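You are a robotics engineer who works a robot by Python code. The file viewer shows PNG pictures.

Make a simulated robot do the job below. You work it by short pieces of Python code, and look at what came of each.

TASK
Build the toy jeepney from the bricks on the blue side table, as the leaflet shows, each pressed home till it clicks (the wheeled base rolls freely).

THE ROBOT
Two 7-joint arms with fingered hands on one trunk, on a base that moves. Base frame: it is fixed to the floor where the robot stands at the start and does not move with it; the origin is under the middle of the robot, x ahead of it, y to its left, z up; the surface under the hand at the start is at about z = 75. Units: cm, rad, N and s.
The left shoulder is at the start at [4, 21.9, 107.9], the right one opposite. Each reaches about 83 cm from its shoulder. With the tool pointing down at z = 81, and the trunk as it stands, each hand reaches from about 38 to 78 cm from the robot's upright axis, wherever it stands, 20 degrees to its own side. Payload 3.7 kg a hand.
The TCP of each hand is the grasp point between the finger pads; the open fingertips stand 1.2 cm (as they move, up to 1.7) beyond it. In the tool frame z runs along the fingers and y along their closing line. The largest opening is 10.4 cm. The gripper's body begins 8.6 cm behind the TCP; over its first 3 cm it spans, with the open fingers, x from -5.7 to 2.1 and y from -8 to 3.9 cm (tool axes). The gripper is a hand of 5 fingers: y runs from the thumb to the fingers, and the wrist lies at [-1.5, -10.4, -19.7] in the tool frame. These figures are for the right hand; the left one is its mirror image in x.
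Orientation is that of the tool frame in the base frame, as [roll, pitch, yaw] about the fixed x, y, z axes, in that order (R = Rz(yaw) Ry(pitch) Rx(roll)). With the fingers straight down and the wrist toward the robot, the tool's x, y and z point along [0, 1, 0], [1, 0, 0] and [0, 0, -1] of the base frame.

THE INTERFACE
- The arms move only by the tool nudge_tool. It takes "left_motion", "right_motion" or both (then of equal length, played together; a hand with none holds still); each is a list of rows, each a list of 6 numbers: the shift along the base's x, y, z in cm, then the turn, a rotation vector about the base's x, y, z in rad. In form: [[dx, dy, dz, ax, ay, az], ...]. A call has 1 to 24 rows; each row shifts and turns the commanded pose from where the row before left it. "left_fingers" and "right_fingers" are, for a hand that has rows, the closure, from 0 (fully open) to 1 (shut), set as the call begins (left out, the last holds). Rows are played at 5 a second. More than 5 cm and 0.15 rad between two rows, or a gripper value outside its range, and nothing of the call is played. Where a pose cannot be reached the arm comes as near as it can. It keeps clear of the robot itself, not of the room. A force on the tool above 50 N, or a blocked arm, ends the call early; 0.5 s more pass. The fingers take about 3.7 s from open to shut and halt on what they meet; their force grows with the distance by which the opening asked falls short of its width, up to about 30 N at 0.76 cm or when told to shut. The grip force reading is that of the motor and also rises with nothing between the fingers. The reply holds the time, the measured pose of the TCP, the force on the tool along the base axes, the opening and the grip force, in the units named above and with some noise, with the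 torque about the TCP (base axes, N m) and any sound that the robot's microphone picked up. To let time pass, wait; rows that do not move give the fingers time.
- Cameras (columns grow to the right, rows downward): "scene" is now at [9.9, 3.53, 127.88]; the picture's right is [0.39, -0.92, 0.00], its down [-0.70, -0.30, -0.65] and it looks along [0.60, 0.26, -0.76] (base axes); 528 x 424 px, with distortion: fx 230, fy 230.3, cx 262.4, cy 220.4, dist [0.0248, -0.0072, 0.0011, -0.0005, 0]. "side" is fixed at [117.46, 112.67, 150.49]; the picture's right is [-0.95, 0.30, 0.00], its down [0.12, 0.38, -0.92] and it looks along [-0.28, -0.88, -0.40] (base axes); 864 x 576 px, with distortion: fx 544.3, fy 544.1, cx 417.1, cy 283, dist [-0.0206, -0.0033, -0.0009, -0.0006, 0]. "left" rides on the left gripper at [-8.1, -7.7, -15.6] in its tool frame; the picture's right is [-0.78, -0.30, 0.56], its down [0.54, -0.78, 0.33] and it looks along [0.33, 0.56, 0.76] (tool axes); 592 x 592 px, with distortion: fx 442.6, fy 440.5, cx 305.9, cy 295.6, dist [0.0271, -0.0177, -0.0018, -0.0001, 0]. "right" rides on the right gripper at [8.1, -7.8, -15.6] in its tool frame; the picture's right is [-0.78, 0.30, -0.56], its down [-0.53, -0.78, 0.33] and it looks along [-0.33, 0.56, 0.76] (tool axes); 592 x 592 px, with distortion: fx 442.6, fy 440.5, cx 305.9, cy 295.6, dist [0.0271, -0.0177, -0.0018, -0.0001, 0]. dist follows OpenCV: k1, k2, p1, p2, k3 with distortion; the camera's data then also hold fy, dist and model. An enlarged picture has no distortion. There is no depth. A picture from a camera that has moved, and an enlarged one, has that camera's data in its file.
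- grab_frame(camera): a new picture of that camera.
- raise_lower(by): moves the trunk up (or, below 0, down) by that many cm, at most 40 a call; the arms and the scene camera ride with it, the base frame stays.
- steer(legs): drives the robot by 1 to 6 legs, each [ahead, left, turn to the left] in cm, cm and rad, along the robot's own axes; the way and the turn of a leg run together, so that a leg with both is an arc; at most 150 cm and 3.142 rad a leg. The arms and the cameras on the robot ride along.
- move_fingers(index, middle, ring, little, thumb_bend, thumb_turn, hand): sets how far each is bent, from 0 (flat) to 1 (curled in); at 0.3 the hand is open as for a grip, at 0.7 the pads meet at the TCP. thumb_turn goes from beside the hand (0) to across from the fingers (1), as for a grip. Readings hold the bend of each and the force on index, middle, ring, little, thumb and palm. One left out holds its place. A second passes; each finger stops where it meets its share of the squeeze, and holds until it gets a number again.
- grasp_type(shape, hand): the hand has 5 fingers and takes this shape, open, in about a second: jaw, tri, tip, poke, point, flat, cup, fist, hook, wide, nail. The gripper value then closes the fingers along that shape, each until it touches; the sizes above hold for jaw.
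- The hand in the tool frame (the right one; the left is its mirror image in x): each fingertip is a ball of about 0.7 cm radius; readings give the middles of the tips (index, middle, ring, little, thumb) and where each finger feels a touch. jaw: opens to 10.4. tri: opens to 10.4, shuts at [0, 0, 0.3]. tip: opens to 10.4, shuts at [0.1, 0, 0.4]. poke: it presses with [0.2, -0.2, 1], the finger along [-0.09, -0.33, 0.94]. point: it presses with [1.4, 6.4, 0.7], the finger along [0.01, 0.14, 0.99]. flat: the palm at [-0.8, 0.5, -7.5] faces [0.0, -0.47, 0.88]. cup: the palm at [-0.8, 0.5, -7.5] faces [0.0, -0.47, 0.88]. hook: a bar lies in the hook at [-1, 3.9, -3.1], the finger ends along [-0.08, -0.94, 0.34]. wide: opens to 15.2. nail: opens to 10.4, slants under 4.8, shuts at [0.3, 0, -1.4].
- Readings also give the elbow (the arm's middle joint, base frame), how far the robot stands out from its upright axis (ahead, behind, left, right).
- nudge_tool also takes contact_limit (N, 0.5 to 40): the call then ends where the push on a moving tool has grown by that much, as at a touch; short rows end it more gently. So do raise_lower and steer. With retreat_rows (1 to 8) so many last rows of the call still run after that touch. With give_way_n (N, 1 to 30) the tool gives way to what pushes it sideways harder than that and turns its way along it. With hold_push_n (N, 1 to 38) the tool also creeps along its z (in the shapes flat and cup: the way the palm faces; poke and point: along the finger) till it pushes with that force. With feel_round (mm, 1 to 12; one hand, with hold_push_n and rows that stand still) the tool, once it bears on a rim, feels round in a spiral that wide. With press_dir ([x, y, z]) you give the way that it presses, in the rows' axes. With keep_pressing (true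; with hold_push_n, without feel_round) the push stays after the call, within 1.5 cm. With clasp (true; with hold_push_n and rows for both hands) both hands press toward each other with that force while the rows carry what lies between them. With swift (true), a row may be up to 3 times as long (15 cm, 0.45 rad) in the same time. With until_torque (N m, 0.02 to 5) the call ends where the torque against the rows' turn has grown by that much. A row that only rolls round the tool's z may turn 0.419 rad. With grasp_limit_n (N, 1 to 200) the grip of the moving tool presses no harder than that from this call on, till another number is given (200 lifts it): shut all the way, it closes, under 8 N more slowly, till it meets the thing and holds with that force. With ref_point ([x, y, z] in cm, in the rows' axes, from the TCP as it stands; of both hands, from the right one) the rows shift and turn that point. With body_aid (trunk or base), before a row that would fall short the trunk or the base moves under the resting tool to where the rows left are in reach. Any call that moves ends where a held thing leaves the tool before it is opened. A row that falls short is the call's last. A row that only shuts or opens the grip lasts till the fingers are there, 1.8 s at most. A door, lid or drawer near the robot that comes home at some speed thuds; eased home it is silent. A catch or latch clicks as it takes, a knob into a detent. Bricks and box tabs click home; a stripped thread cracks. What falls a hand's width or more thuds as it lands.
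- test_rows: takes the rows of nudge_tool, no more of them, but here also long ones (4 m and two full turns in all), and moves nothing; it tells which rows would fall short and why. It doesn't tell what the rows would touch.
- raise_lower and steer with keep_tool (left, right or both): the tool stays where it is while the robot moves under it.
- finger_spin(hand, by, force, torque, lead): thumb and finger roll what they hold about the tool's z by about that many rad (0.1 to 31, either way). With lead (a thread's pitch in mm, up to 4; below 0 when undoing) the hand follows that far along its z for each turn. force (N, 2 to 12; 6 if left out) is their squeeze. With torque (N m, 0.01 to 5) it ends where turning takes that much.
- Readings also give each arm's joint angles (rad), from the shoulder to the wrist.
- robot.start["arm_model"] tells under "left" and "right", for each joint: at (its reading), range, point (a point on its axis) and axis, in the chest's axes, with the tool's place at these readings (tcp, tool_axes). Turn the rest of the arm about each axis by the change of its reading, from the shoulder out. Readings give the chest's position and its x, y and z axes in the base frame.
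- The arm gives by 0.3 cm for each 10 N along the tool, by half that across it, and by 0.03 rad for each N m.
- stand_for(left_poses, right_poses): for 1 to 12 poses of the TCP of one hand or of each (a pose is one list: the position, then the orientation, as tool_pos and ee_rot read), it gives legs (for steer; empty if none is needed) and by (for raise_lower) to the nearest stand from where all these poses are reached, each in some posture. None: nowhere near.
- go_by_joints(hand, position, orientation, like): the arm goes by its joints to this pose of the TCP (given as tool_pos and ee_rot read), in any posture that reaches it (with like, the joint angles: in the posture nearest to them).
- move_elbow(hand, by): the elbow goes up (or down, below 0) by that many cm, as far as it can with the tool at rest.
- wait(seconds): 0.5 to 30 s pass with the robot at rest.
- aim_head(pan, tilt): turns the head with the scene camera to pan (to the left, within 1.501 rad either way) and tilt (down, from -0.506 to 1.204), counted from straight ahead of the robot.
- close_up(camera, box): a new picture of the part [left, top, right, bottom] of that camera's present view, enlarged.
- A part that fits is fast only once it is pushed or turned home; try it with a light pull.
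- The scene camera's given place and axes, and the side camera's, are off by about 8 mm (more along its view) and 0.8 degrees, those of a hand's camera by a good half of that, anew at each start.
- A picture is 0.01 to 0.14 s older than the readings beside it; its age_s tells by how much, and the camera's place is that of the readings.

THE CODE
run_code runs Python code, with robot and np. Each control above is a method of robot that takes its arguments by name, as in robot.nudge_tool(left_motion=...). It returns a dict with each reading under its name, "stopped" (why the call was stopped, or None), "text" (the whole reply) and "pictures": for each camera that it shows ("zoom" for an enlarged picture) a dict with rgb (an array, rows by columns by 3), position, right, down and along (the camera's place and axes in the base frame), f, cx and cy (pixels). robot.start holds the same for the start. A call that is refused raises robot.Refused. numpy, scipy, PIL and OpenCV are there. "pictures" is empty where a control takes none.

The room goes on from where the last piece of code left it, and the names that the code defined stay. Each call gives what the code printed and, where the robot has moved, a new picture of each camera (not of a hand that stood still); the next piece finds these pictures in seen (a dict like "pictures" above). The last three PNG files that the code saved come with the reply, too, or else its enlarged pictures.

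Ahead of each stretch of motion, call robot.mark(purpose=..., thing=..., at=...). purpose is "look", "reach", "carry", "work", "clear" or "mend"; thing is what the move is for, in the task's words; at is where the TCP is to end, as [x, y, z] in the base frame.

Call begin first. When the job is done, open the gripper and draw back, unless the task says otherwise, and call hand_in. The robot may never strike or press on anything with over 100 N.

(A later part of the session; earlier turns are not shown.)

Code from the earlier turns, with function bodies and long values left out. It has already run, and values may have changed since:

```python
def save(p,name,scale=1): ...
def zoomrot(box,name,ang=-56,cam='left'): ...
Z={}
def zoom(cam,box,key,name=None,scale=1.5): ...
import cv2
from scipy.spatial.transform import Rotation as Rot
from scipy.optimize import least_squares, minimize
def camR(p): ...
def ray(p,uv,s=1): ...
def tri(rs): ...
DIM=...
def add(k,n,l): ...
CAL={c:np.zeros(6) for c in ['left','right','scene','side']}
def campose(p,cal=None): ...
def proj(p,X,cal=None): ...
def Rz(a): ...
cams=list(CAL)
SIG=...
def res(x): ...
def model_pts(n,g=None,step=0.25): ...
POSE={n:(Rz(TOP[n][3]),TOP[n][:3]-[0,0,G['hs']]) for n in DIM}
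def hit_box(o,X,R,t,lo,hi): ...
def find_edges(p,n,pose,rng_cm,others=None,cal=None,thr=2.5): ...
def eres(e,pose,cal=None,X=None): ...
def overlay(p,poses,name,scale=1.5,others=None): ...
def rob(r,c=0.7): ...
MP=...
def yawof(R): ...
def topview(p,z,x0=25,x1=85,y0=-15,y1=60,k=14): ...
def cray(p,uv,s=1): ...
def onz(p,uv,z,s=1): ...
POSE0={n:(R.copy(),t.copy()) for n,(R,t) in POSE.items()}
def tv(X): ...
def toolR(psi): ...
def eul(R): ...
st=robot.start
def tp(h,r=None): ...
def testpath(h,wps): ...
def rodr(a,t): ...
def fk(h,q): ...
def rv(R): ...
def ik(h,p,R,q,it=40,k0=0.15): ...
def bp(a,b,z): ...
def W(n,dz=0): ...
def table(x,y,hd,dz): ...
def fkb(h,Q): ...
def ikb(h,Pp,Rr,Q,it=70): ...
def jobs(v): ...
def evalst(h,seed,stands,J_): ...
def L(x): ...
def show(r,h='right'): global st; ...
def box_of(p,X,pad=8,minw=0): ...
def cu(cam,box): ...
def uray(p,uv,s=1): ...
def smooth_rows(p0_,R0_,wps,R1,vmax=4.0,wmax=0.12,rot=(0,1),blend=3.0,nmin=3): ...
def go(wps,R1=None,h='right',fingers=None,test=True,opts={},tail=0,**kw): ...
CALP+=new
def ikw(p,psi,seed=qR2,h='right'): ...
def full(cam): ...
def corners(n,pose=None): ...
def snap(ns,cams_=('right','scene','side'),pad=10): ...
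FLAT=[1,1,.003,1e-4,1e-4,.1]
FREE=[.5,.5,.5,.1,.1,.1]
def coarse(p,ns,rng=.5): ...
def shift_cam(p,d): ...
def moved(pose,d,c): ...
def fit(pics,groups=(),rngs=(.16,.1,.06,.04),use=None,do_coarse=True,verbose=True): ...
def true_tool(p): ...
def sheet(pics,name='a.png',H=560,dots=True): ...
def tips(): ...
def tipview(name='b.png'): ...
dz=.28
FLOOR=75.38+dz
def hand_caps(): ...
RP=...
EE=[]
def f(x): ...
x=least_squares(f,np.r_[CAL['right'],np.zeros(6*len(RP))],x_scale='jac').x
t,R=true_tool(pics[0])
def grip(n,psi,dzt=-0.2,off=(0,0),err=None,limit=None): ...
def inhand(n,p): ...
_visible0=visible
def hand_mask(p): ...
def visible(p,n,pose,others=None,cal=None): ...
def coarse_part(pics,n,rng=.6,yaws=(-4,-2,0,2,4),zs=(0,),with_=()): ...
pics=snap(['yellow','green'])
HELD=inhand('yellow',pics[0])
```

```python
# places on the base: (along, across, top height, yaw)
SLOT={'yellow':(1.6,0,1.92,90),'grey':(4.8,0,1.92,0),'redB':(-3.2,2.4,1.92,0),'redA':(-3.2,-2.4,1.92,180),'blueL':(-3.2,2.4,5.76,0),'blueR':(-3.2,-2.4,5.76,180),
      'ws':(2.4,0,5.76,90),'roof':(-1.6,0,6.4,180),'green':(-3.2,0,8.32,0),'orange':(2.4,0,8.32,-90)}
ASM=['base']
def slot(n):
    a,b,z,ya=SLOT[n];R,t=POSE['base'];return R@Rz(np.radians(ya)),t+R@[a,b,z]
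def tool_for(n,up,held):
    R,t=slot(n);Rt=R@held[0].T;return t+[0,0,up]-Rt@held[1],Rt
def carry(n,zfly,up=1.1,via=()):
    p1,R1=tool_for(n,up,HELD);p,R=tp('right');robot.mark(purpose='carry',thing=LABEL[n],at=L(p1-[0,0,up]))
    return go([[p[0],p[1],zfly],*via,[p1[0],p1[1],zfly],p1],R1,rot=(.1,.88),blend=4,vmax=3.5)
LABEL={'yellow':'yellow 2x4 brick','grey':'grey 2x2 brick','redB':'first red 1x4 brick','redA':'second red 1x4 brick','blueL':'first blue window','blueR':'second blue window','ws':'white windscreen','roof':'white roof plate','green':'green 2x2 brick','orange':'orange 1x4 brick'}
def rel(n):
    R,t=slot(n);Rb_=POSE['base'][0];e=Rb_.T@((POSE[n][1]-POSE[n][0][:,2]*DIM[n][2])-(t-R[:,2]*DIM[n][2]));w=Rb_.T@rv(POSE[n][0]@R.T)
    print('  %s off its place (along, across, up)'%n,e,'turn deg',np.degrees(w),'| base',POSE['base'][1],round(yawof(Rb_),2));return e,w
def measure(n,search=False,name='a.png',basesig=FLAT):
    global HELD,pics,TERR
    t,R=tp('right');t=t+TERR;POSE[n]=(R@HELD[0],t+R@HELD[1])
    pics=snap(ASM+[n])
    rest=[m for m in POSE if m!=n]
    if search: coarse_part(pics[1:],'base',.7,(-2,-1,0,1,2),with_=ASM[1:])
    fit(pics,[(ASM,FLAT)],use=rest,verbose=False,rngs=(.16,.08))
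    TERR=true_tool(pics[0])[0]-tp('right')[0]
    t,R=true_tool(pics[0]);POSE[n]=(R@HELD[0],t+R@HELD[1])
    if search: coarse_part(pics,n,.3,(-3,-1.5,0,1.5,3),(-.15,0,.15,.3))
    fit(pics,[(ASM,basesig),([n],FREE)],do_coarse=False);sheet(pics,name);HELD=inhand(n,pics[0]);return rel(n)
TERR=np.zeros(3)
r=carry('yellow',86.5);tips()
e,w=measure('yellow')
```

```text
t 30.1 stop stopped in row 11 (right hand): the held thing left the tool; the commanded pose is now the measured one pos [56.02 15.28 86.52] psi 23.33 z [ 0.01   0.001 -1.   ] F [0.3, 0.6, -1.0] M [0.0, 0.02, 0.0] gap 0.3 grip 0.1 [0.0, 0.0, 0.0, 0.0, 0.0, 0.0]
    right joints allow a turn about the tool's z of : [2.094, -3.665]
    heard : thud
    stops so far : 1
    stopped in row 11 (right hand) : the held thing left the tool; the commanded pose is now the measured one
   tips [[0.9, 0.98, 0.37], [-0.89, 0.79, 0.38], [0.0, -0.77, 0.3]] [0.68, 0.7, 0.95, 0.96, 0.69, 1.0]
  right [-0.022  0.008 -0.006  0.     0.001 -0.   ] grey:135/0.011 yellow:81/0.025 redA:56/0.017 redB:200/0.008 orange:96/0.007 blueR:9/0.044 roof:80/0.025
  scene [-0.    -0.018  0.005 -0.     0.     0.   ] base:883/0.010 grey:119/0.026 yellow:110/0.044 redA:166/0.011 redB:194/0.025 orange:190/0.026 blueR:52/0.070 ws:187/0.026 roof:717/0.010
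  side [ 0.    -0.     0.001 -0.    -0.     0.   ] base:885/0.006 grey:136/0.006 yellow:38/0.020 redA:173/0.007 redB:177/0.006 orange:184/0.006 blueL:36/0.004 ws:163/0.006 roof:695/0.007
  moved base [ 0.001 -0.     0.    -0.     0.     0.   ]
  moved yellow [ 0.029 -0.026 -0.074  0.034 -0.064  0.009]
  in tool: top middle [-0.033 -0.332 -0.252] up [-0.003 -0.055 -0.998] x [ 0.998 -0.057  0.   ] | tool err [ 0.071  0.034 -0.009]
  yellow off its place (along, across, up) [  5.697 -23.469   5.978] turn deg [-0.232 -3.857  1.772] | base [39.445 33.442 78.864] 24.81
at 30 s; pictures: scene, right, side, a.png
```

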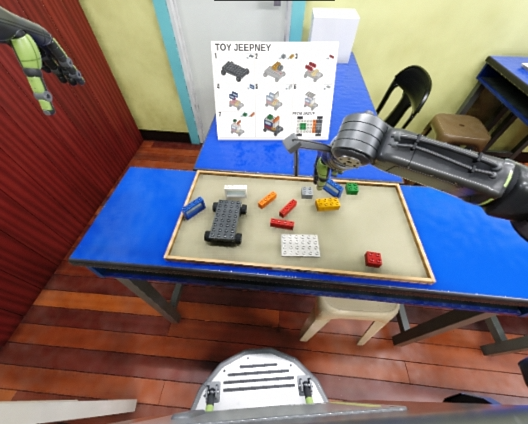

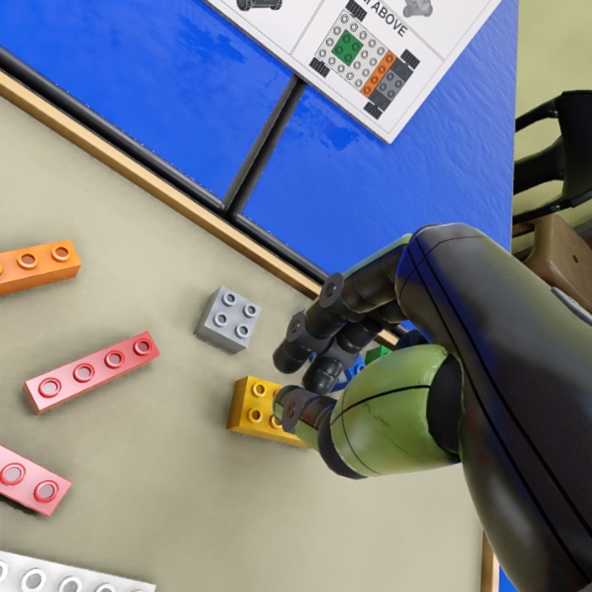

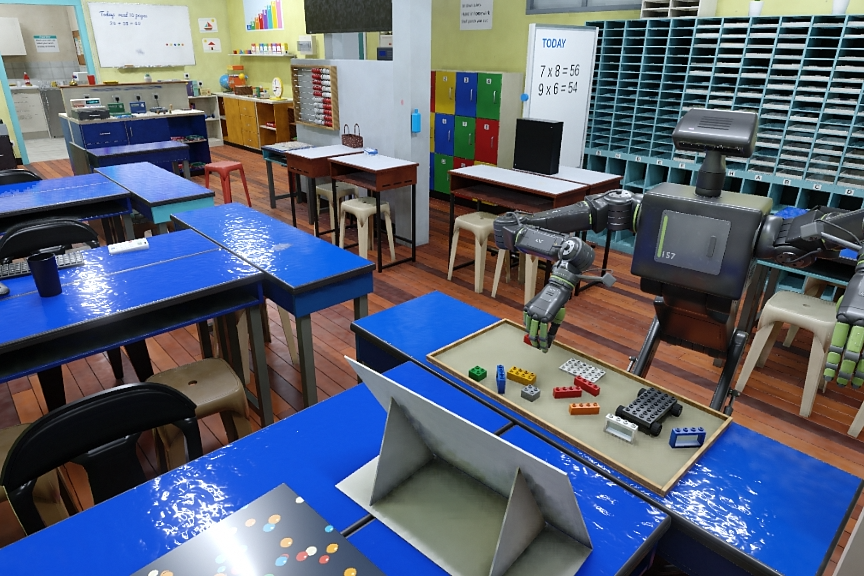

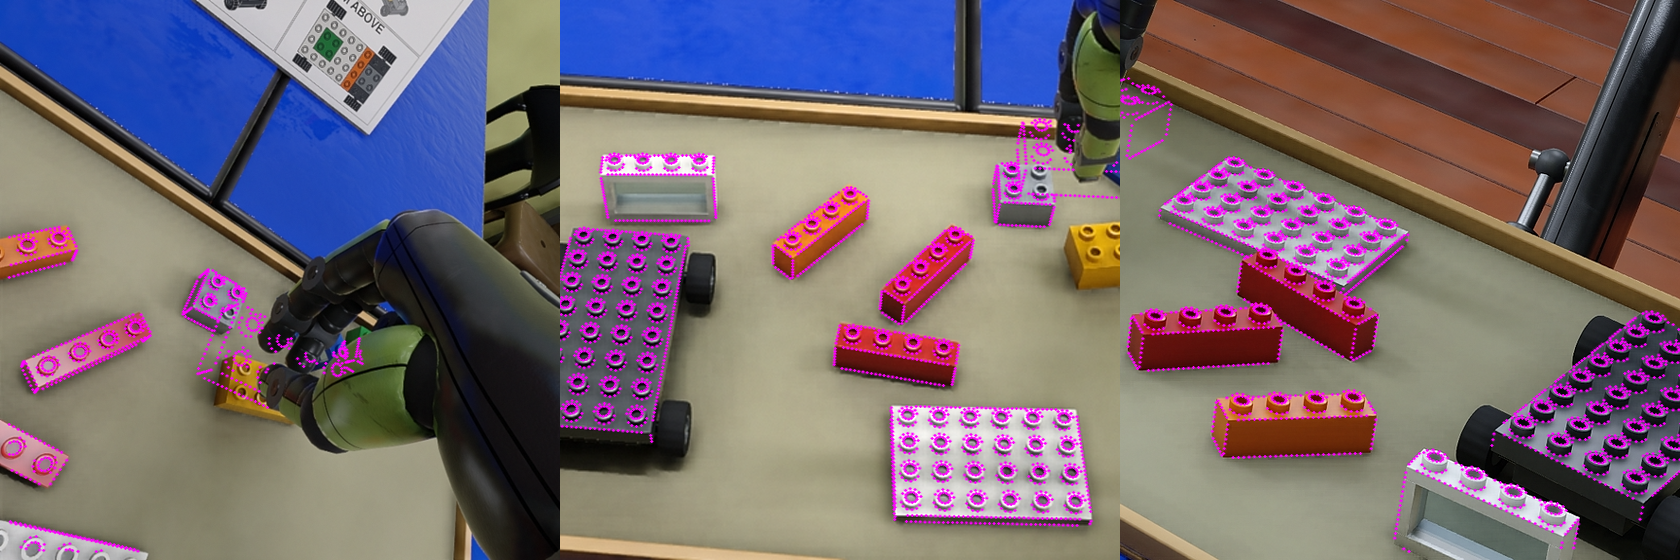

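```python
ps_=full('scene');o,d=uray(ps_,(328.5,202));X=o+d*(FLOOR+1.92-o[2])/d[2];print(X)
POSE['yellow']=(Rz(np.radians(118)),X)
pics=snap(['yellow','blueR','grey','green'])
fit(pics,use=[n for n in POSE if n!='yellow'],verbose=False)
coarse_part(pics,'yellow',1.0,range(-14,15,2))
fit(pics,[(['yellow'],FLAT),(['blueR'],FLAT),(['grey'],FLAT),(['green'],FLAT)],do_coarse=False);sheet(pics)
Ry,ty=POSE['yellow'];print(ty,yawof(Ry))
for n in('blueR','grey','redB','roof'): print(n,((corners(n)[::2]-ty)@Ry)[:,:2].round(1).tolist())
```

```text
[59.808 11.945 77.58 ]
  coarse yellow (8, array([-0.16,  0.14,  0.  ]))
  right [ 0.009 -0.009 -0.012 -0.    -0.     0.001] grey:166/0.004 yellow:139/0.004 blueR:23/0.010
  scene [-0.009 -0.048 -0.054 -0.001 -0.    -0.   ] grey:172/0.009 yellow:291/0.008 redA:41/0.006 redB:109/0.015 blueR:155/0.017 green:168/0.008
  side [-0.002  0.001 -0.    -0.    -0.     0.   ] grey:168/0.005 yellow:290/0.006 redA:9/0.013 redB:133/0.006 orange:46/0.006 blueR:209/0.006 roof:213/0.006 green:162/0.006 spare:25/0.004
  moved yellow [-0.01   0.     0.    -0.    -0.     0.003]
  moved blueR [ 0.135  0.081 -0.    -0.    -0.     0.019]
  moved grey [ 0.004  0.001  0.     0.    -0.    -0.001]
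  moved green [ 0.01  -0.004 -0.    -0.    -0.    -0.   ]
[59.638 12.086 77.58 ] 126.17161393223738
blueR [[-5.2, -3.2], [-3.9, -2.3], [-1.7, -8.6], [-0.4, -7.7]]
grey [[3.6, -3.3], [6.8, -3.8], [3.1, -6.4], [6.2, -7.0]]
redB [[13.5, 3.1], [14.6, 1.9], [8.7, -1.3], [9.8, -2.4]]
roof [[5.5, 9.8], [6.3, 16.2], [15.0, 8.6], [15.8, 14.9]]
at 30 s; pictures: a.png
```

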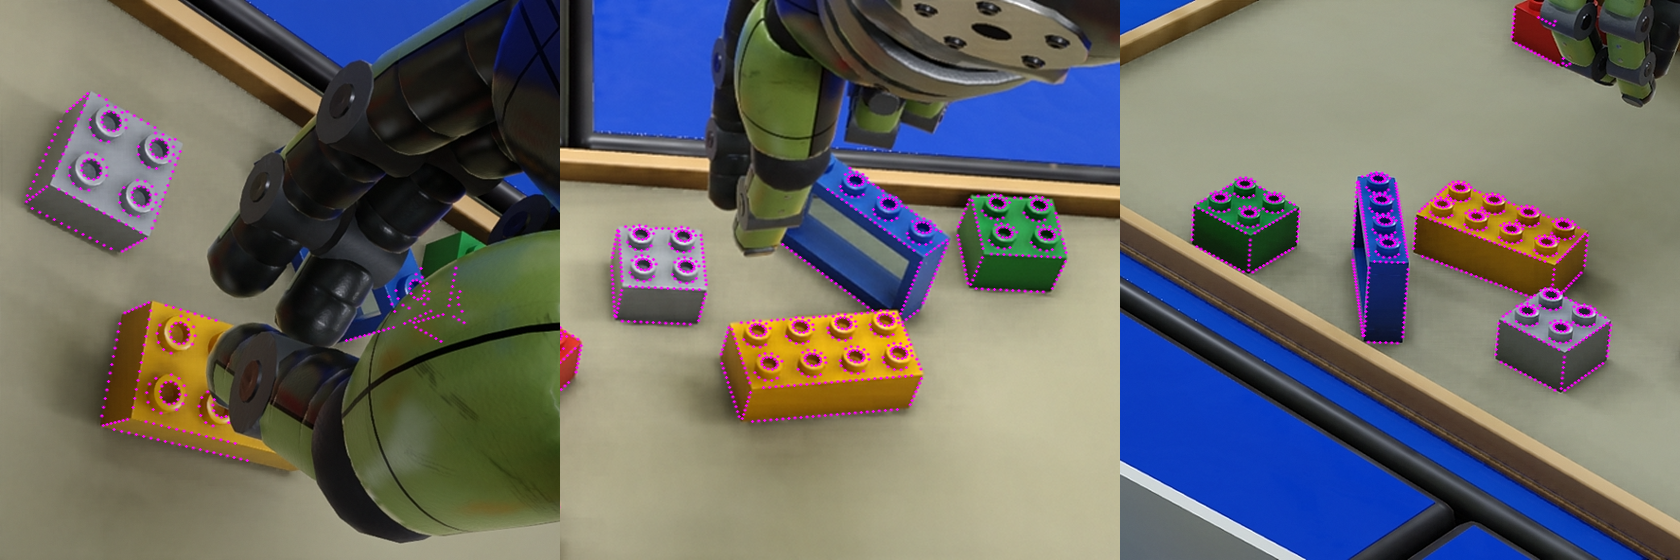

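```python
def clos(gap): return float(np.clip(1-gap/10.4,0,1))
robot.mark(purpose='mend',thing='yellow 2x4 brick that slipped out',at=L(ty+[0,0,-.45]))
r=go([ty+[-.07,-.03,4.3]],toolR(126.2),fingers=clos(8.0),wmax=.14);tips();print(r['right_joint angles'],r['right_elbow'])
def look(ns,name='a.png',free=()):
    global pics,TERR
    pics=snap(ns,pad=24);fit(pics,[([n],FLAT) for n in free]);sheet(pics,name);t,R=true_tool(pics[0]);TERR=t-tp('right')[0];print('  tool err',TERR,rv(R@tp('right')[1].T))
look(['yellow','blueR']);tipview()
```

```text
t 34.4 stop None pos [59.67 11.93 81.76] psi 126.13 z [-0.007  0.002 -1.   ] F [-0.1, 0.5, 0.1] M [-0.03, 0.01, -0.03] gap 8.01 grip 0.0 [0.0, 0.1, 0.1, 0.0, 0.0, 0.0]
    right joints allow a turn about the tool's z of : [4.014, -1.745]
    stops so far : 1
   tips [[0.94, 4.73, 0.35], [-0.91, 4.7, 0.39], [-0.01, -4.81, 0.35]] [0.39, 0.4, 0.95, 0.96, 0.4, 0.99]
[1.274, 0.745, -1.246, 1.176, 1.944, -1.389, -1.281] [48.82, -19.11, 101.21]
  right [-0.004 -0.198  0.046  0.002 -0.001  0.002] grey:145/0.004 yellow:295/0.005
  scene [-0.015 -0.069 -0.077 -0.001 -0.     0.001] grey:130/0.017 yellow:288/0.016 redA:44/0.007 redB:116/0.017 blueR:128/0.017 green:58/0.008
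  side [-0.006  0.003 -0.001 -0.    -0.     0.   ] grey:164/0.006 yellow:285/0.006 redA:80/0.006 redB:180/0.006 orange:106/0.005 blueR:211/0.006 roof:428/0.006 green:162/0.006
  tool err [-0.233  0.087  0.025] [-0.     0.003  0.   ]
at 34 s; pictures: scene, right, side, a.png, b.png
```

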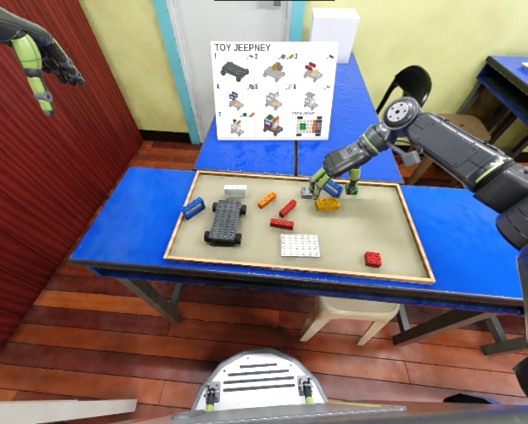

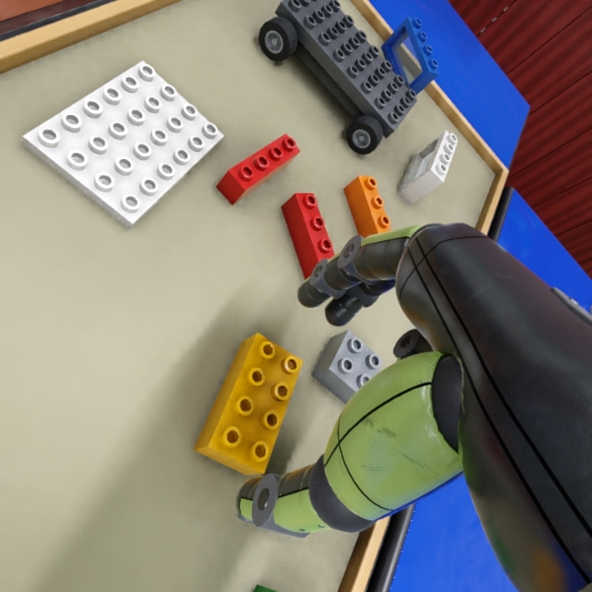

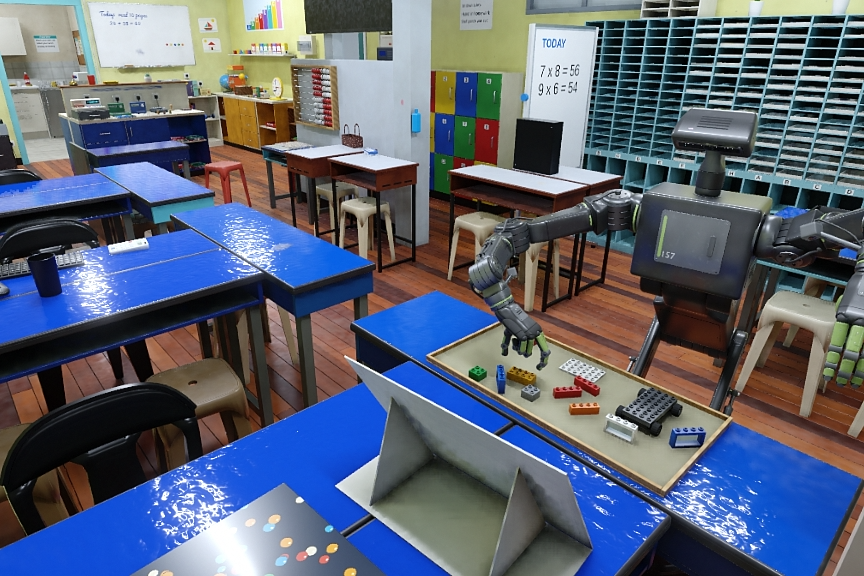

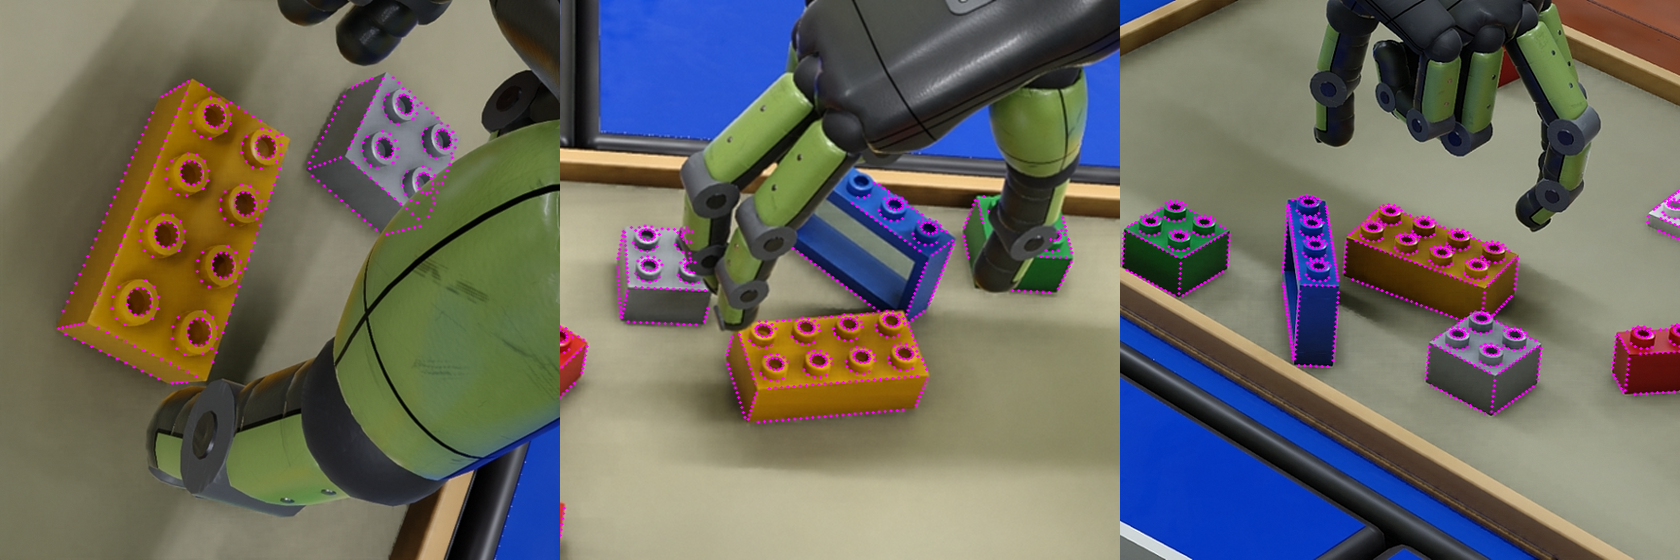

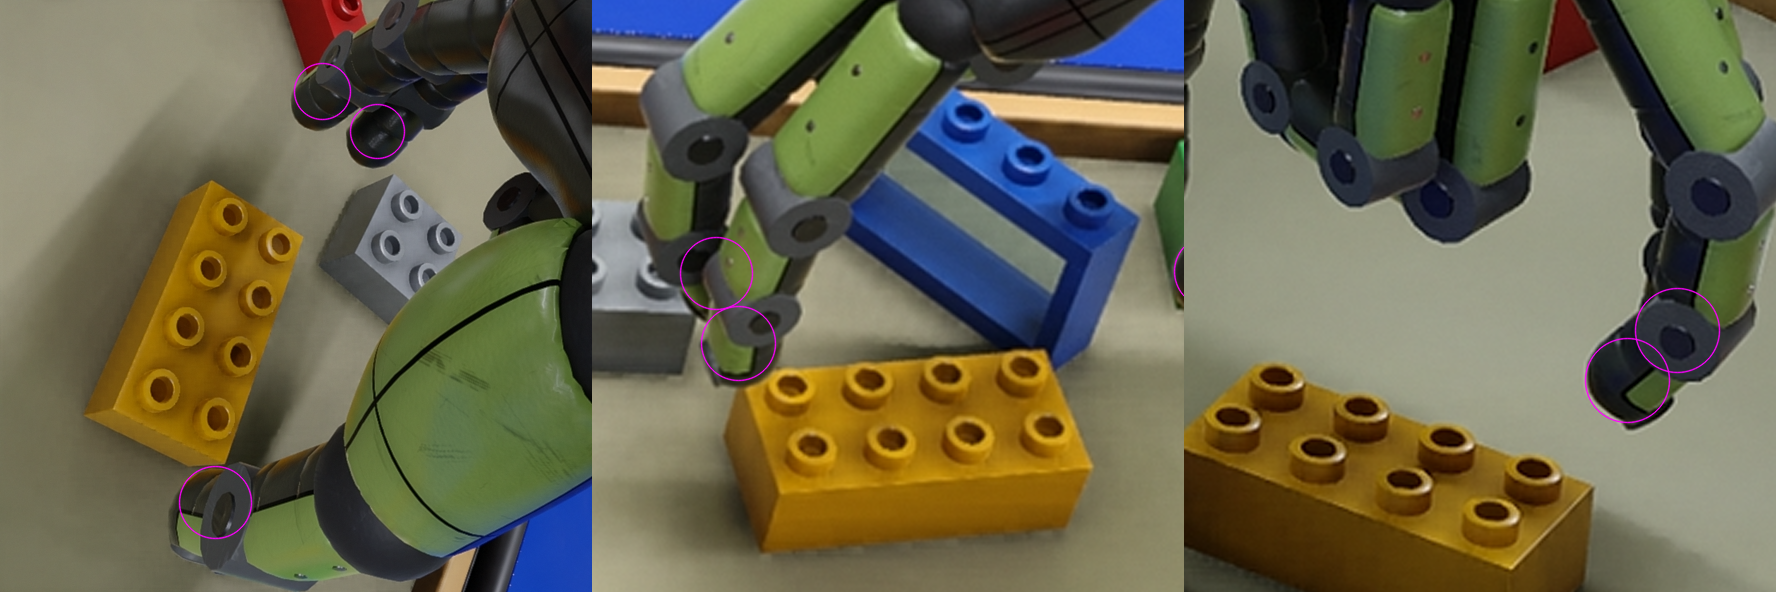

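```python
CMD=[ty+[-.07,-.03,4.3],toolR(126.2)]
sh=np.array([.09,.04,0])
for n in POSE: POSE[n]=(POSE[n][0],POSE[n][1]+sh);POSE0[n]=(POSE0[n][0],POSE0[n][1]+sh)
for c in('scene','side'): CAL[c][:3]+=camR(full(c)).T@sh
CAL['right'][:3]+=camR(full('right')).T@tp('right')[1]@[0,.16,0]
def nudge(rows,**kw):
    rows=[[round(float(v),5) for v in x] for x in rows];r=robot.nudge_tool(right_motion=rows,**kw);show(r)
    if r['stopped'] or 'hold_push_n' in kw or 'give_way_n' in kw: CMD[:]=tp('right')
    else:
        for x in rows: CMD[0]=CMD[0]+x[:3];CMD[1]=Rot.from_rotvec(x[3:]).as_matrix()@CMD[1]
        print('    measured - commanded',tp('right')[0]-CMD[0],rv(tp('right')[1]@CMD[1].T))
    return r
def go(wps,R1=None,fingers=None,opts={},tail=0,**kw):
    rows=smooth_rows(CMD[0],CMD[1],wps,CMD[1] if R1 is None else R1,**kw)+[[0]*6]*tail
    assert len(rows)<=24,len(rows)
    t=robot.test_rows(right_motion=rows)['text'].split('\n')[0]
    if 'every row' not in t: raise RuntimeError(t)
    return nudge(rows,**opts,**({} if fingers is None else {'right_fingers':float(fingers)}))
def show(r,h='right'):
    global st; st=r
    p,R=tp(h,r)
    print('t',r['clock'],'STOP '+r['stopped'] if r['stopped'] else '','pos',p,'psi %.2f'%((yawof(R)-90+180)%360-180),'z',R[:2,2],'F',r.get(h+'_mean force',r[h+'_contact_force']),'M',r[h+'_moment'],'gap',r[h+'_finger_gap'],'grip',r[h+'_grip_force'],[r[h+'_finger forces'][i] for i in(0,1,4)])
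    for k_ in r:
        if k_ not in robot.start and not k_.startswith(('left','stop','right joints allow','right_mean')): print('   ',k_,':',r[k_])
def grip(n,psi,dzt=-0.2,off=(0,0),limit=10):
    R1=toolR(psi);tgt=POSE[n][1]+[0,0,dzt]+R1@[off[0],off[1],0]-TERR-(tp('right')[0]-CMD[0])*.7
    r=go([tgt],R1,vmax=.6,opts=dict(contact_limit=5))
    if r['stopped']: return r
    r=nudge([[0]*6],right_fingers=1.0,grasp_limit_n=limit);tips();return r
def after_grip(n,also=()):
    global HELD,pics
    pics=snap([n,*also],pad=24);fit(pics,use=[m for m in POSE if m!=n],verbose=False);coarse_part(pics,n)
    fit(pics,[([n],FREE)],do_coarse=False);sheet(pics);HELD=inhand(n,pics[0])
look(['yellow','blueR'])
r=grip('yellow',126.2,-.42,limit=10);after_grip('yellow',['grey']);tipview()
```

```text
right [-0.001 -0.032 -0.015  0.001 -0.001  0.001] grey:146/0.005 yellow:290/0.005
  scene [-0.014 -0.075 -0.085 -0.001 -0.     0.001] grey:128/0.016 yellow:285/0.008 redA:43/0.006 redB:115/0.017 blueR:127/0.017 green:58/0.008
  side [-0.006  0.003 -0.001 -0.    -0.     0.   ] grey:165/0.006 yellow:285/0.006 redA:80/0.006 redB:180/0.006 orange:106/0.005 blueR:209/0.006 roof:428/0.006 green:163/0.006
  tool err [-0.056 -0.     0.018] [0.    0.002 0.   ]
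t 37.0  pos [59.87 11.9  77.03] psi 126.13 z [-0.007  0.002] F [0.1, 0.6, -0.6] M [0.0, 0.04, 0.02] gap 8.01 grip 0.3 [0.0, 0.0, 0.0]
    measured - commanded [ 0.158 -0.314 -0.196] [ 0.002  0.007 -0.001]
t 38.9  pos [59.87 11.9  77.04] psi 126.13 z [-0.007  0.002] F [-0.13, -0.12, -0.02] M [-0.05, -0.01, 0.02] gap 5.84 grip 10.1 [4.7, 5.4, 10.1]
    right_touch : [[0.82, 3.11, 0.36], [-0.95, 3.13, 0.44], None, None, [0.05, -3.27, 0.33]]
    measured - commanded [ 0.158 -0.314 -0.186] [ 0.002  0.007 -0.001]
   tips [[0.78, 3.62, 0.45], [-0.89, 3.59, 0.5], [0.07, -3.85, 0.39]] [0.48, 0.48, 0.99, 0.99, 0.47, 0.99]
  coarse yellow (-2, array([ 0.12, -0.24,  0.  ]))
  right [ 0.045  0.024  0.063  0.    -0.001  0.   ] grey:19/0.012 yellow:258/0.006
  scene [ 0.01  -0.064 -0.041 -0.001 -0.     0.   ] grey:133/0.017 yellow:231/0.016 redA:117/0.007 redB:193/0.008 blueR:71/0.008 green:39/0.016
  side [-0.001  0.    -0.001  0.    -0.    -0.   ] grey:163/0.006 yellow:85/0.007 redA:125/0.006 redB:177/0.006 orange:144/0.005 blueR:208/0.006 roof:549/0.006 green:163/0.006
  moved yellow [ 0.005  0.036  0.02   0.009 -0.002  0.017]
  in tool: top middle [ 0.079 -0.061 -0.547] up [ 0.011  0.    -1.   ] x [-0.017  1.    -0.   ] | tool err [0.006 0.119 0.013]
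at 39 s; pictures: scene, right, side, a.png, b.png
```

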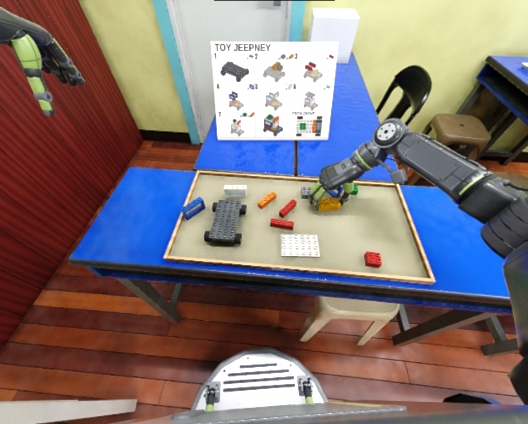

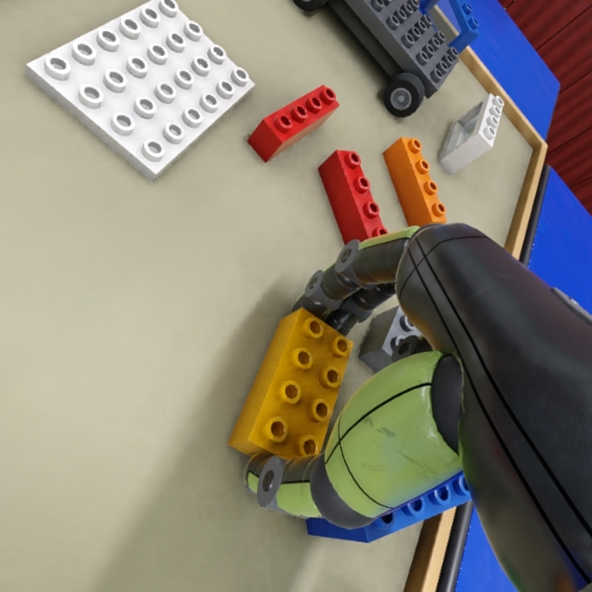

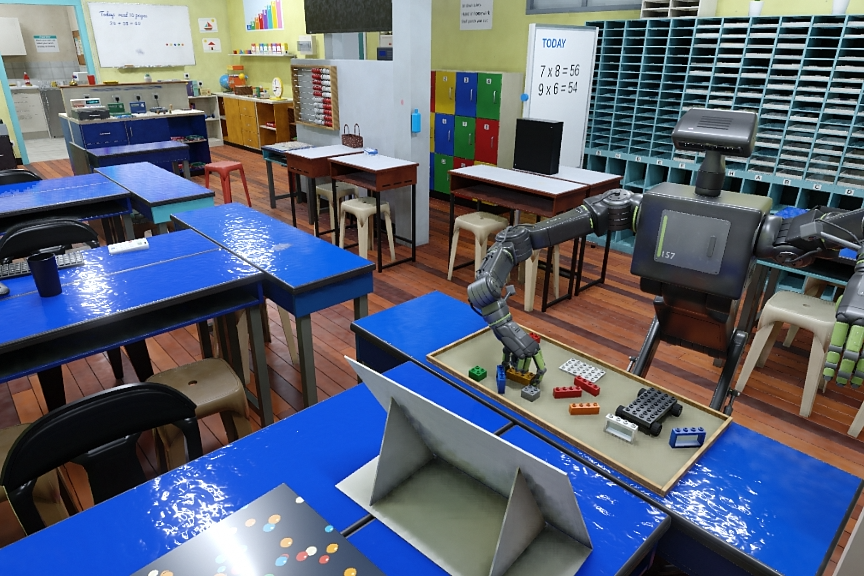

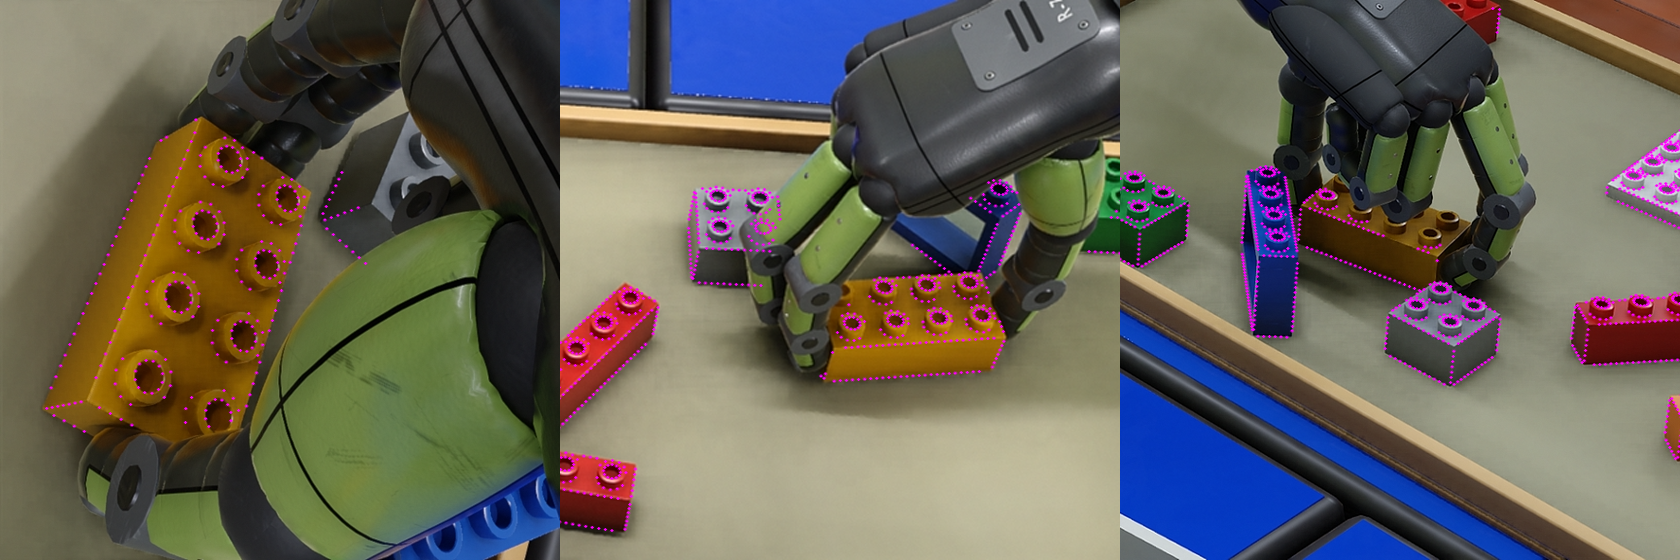

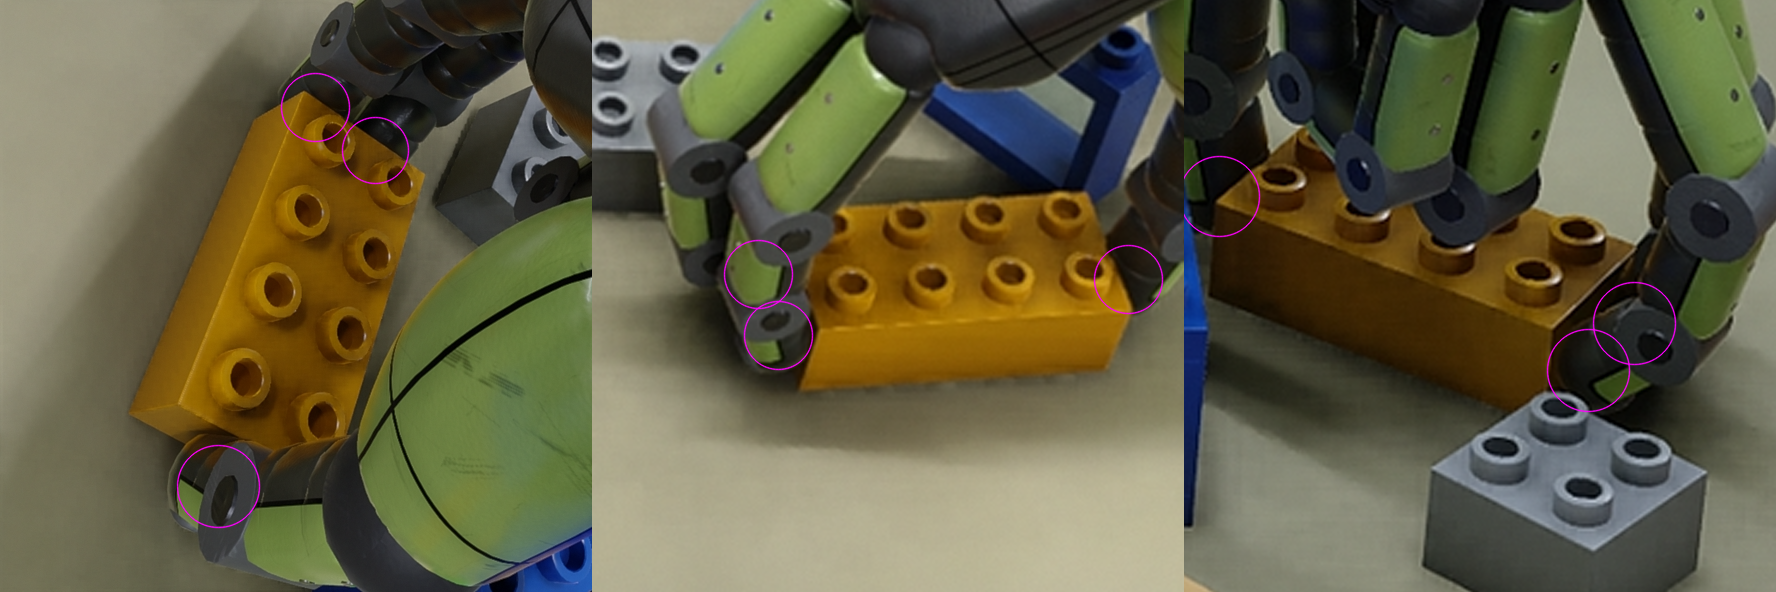

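```python
def held_now(n,name='a.png'):
    global HELD,pics,TERR
    t,R=tp('right');POSE[n]=(R@HELD[0],t+TERR+R@HELD[1]);pics=snap([n],pad=40)
    fit(pics,use=[m for m in POSE if m!=n],verbose=False)
    t,R=true_tool(pics[0]);POSE[n]=(R@HELD[0],t+R@HELD[1])
    fit(pics,[([n],FREE)],do_coarse=False);sheet(pics,name);HELD=inhand(n,pics[0]);TERR=true_tool(pics[0])[0]-tp('right')[0]
robot.mark(purpose='carry',thing=LABEL['yellow'],at=L(tool_for('yellow',0,HELD)[0]))
r=go([CMD[0]+[0,0,2.5],CMD[0]+[-1.2,0,4.6]],vmax=1.5,blend=1);tips();held_now('yellow')
```

```text
t 40.4  pos [58.64 11.89 81.64] psi 126.13 z [-0.005  0.001] F [-0.6, 0.3, 0.1] M [-0.01, 0.02, 0.01] gap 5.85 grip 10.5 [4.3, 5.0, 9.3]
    right_touch : [[0.91, 3.09, 0.43], [-0.86, 3.09, 0.35], None, None, [-0.04, -3.29, 0.35]]
    measured - commanded [ 0.128 -0.324 -0.186] [ 0.001  0.005 -0.001]
   tips [[0.87, 3.55, 0.38], [-0.89, 3.59, 0.5], [0.01, -3.79, 0.28]] [0.47, 0.48, 1.0, 1.0, 0.47, 0.99]
  right [ 0.031 -0.032 -0.037 -0.001 -0.001 -0.   ] grey:79/0.004 yellow:255/0.006
  scene [-0.014 -0.018 -0.005 -0.     0.     0.   ] grey:147/0.017 yellow:229/0.016 redA:42/0.007 redB:89/0.016 blueR:67/0.017 green:60/0.016
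  side [-0.002 -0.001 -0.004 -0.     0.    -0.   ] grey:166/0.006 yellow:112/0.014 redA:158/0.006 redB:178/0.006 orange:68/0.005 blueR:209/0.006 roof:622/0.006 green:162/0.006
  moved yellow [ 0.144  0.042 -0.089 -0.003  0.006  0.008]
  in tool: top middle [-0.077 -0.103 -0.42 ] up [ 0.004 -0.002 -1.   ] x [-0.01   1.    -0.002] | tool err [-0.067  0.037  0.083]
at 40 s; pictures: scene, right, side, a.png
```

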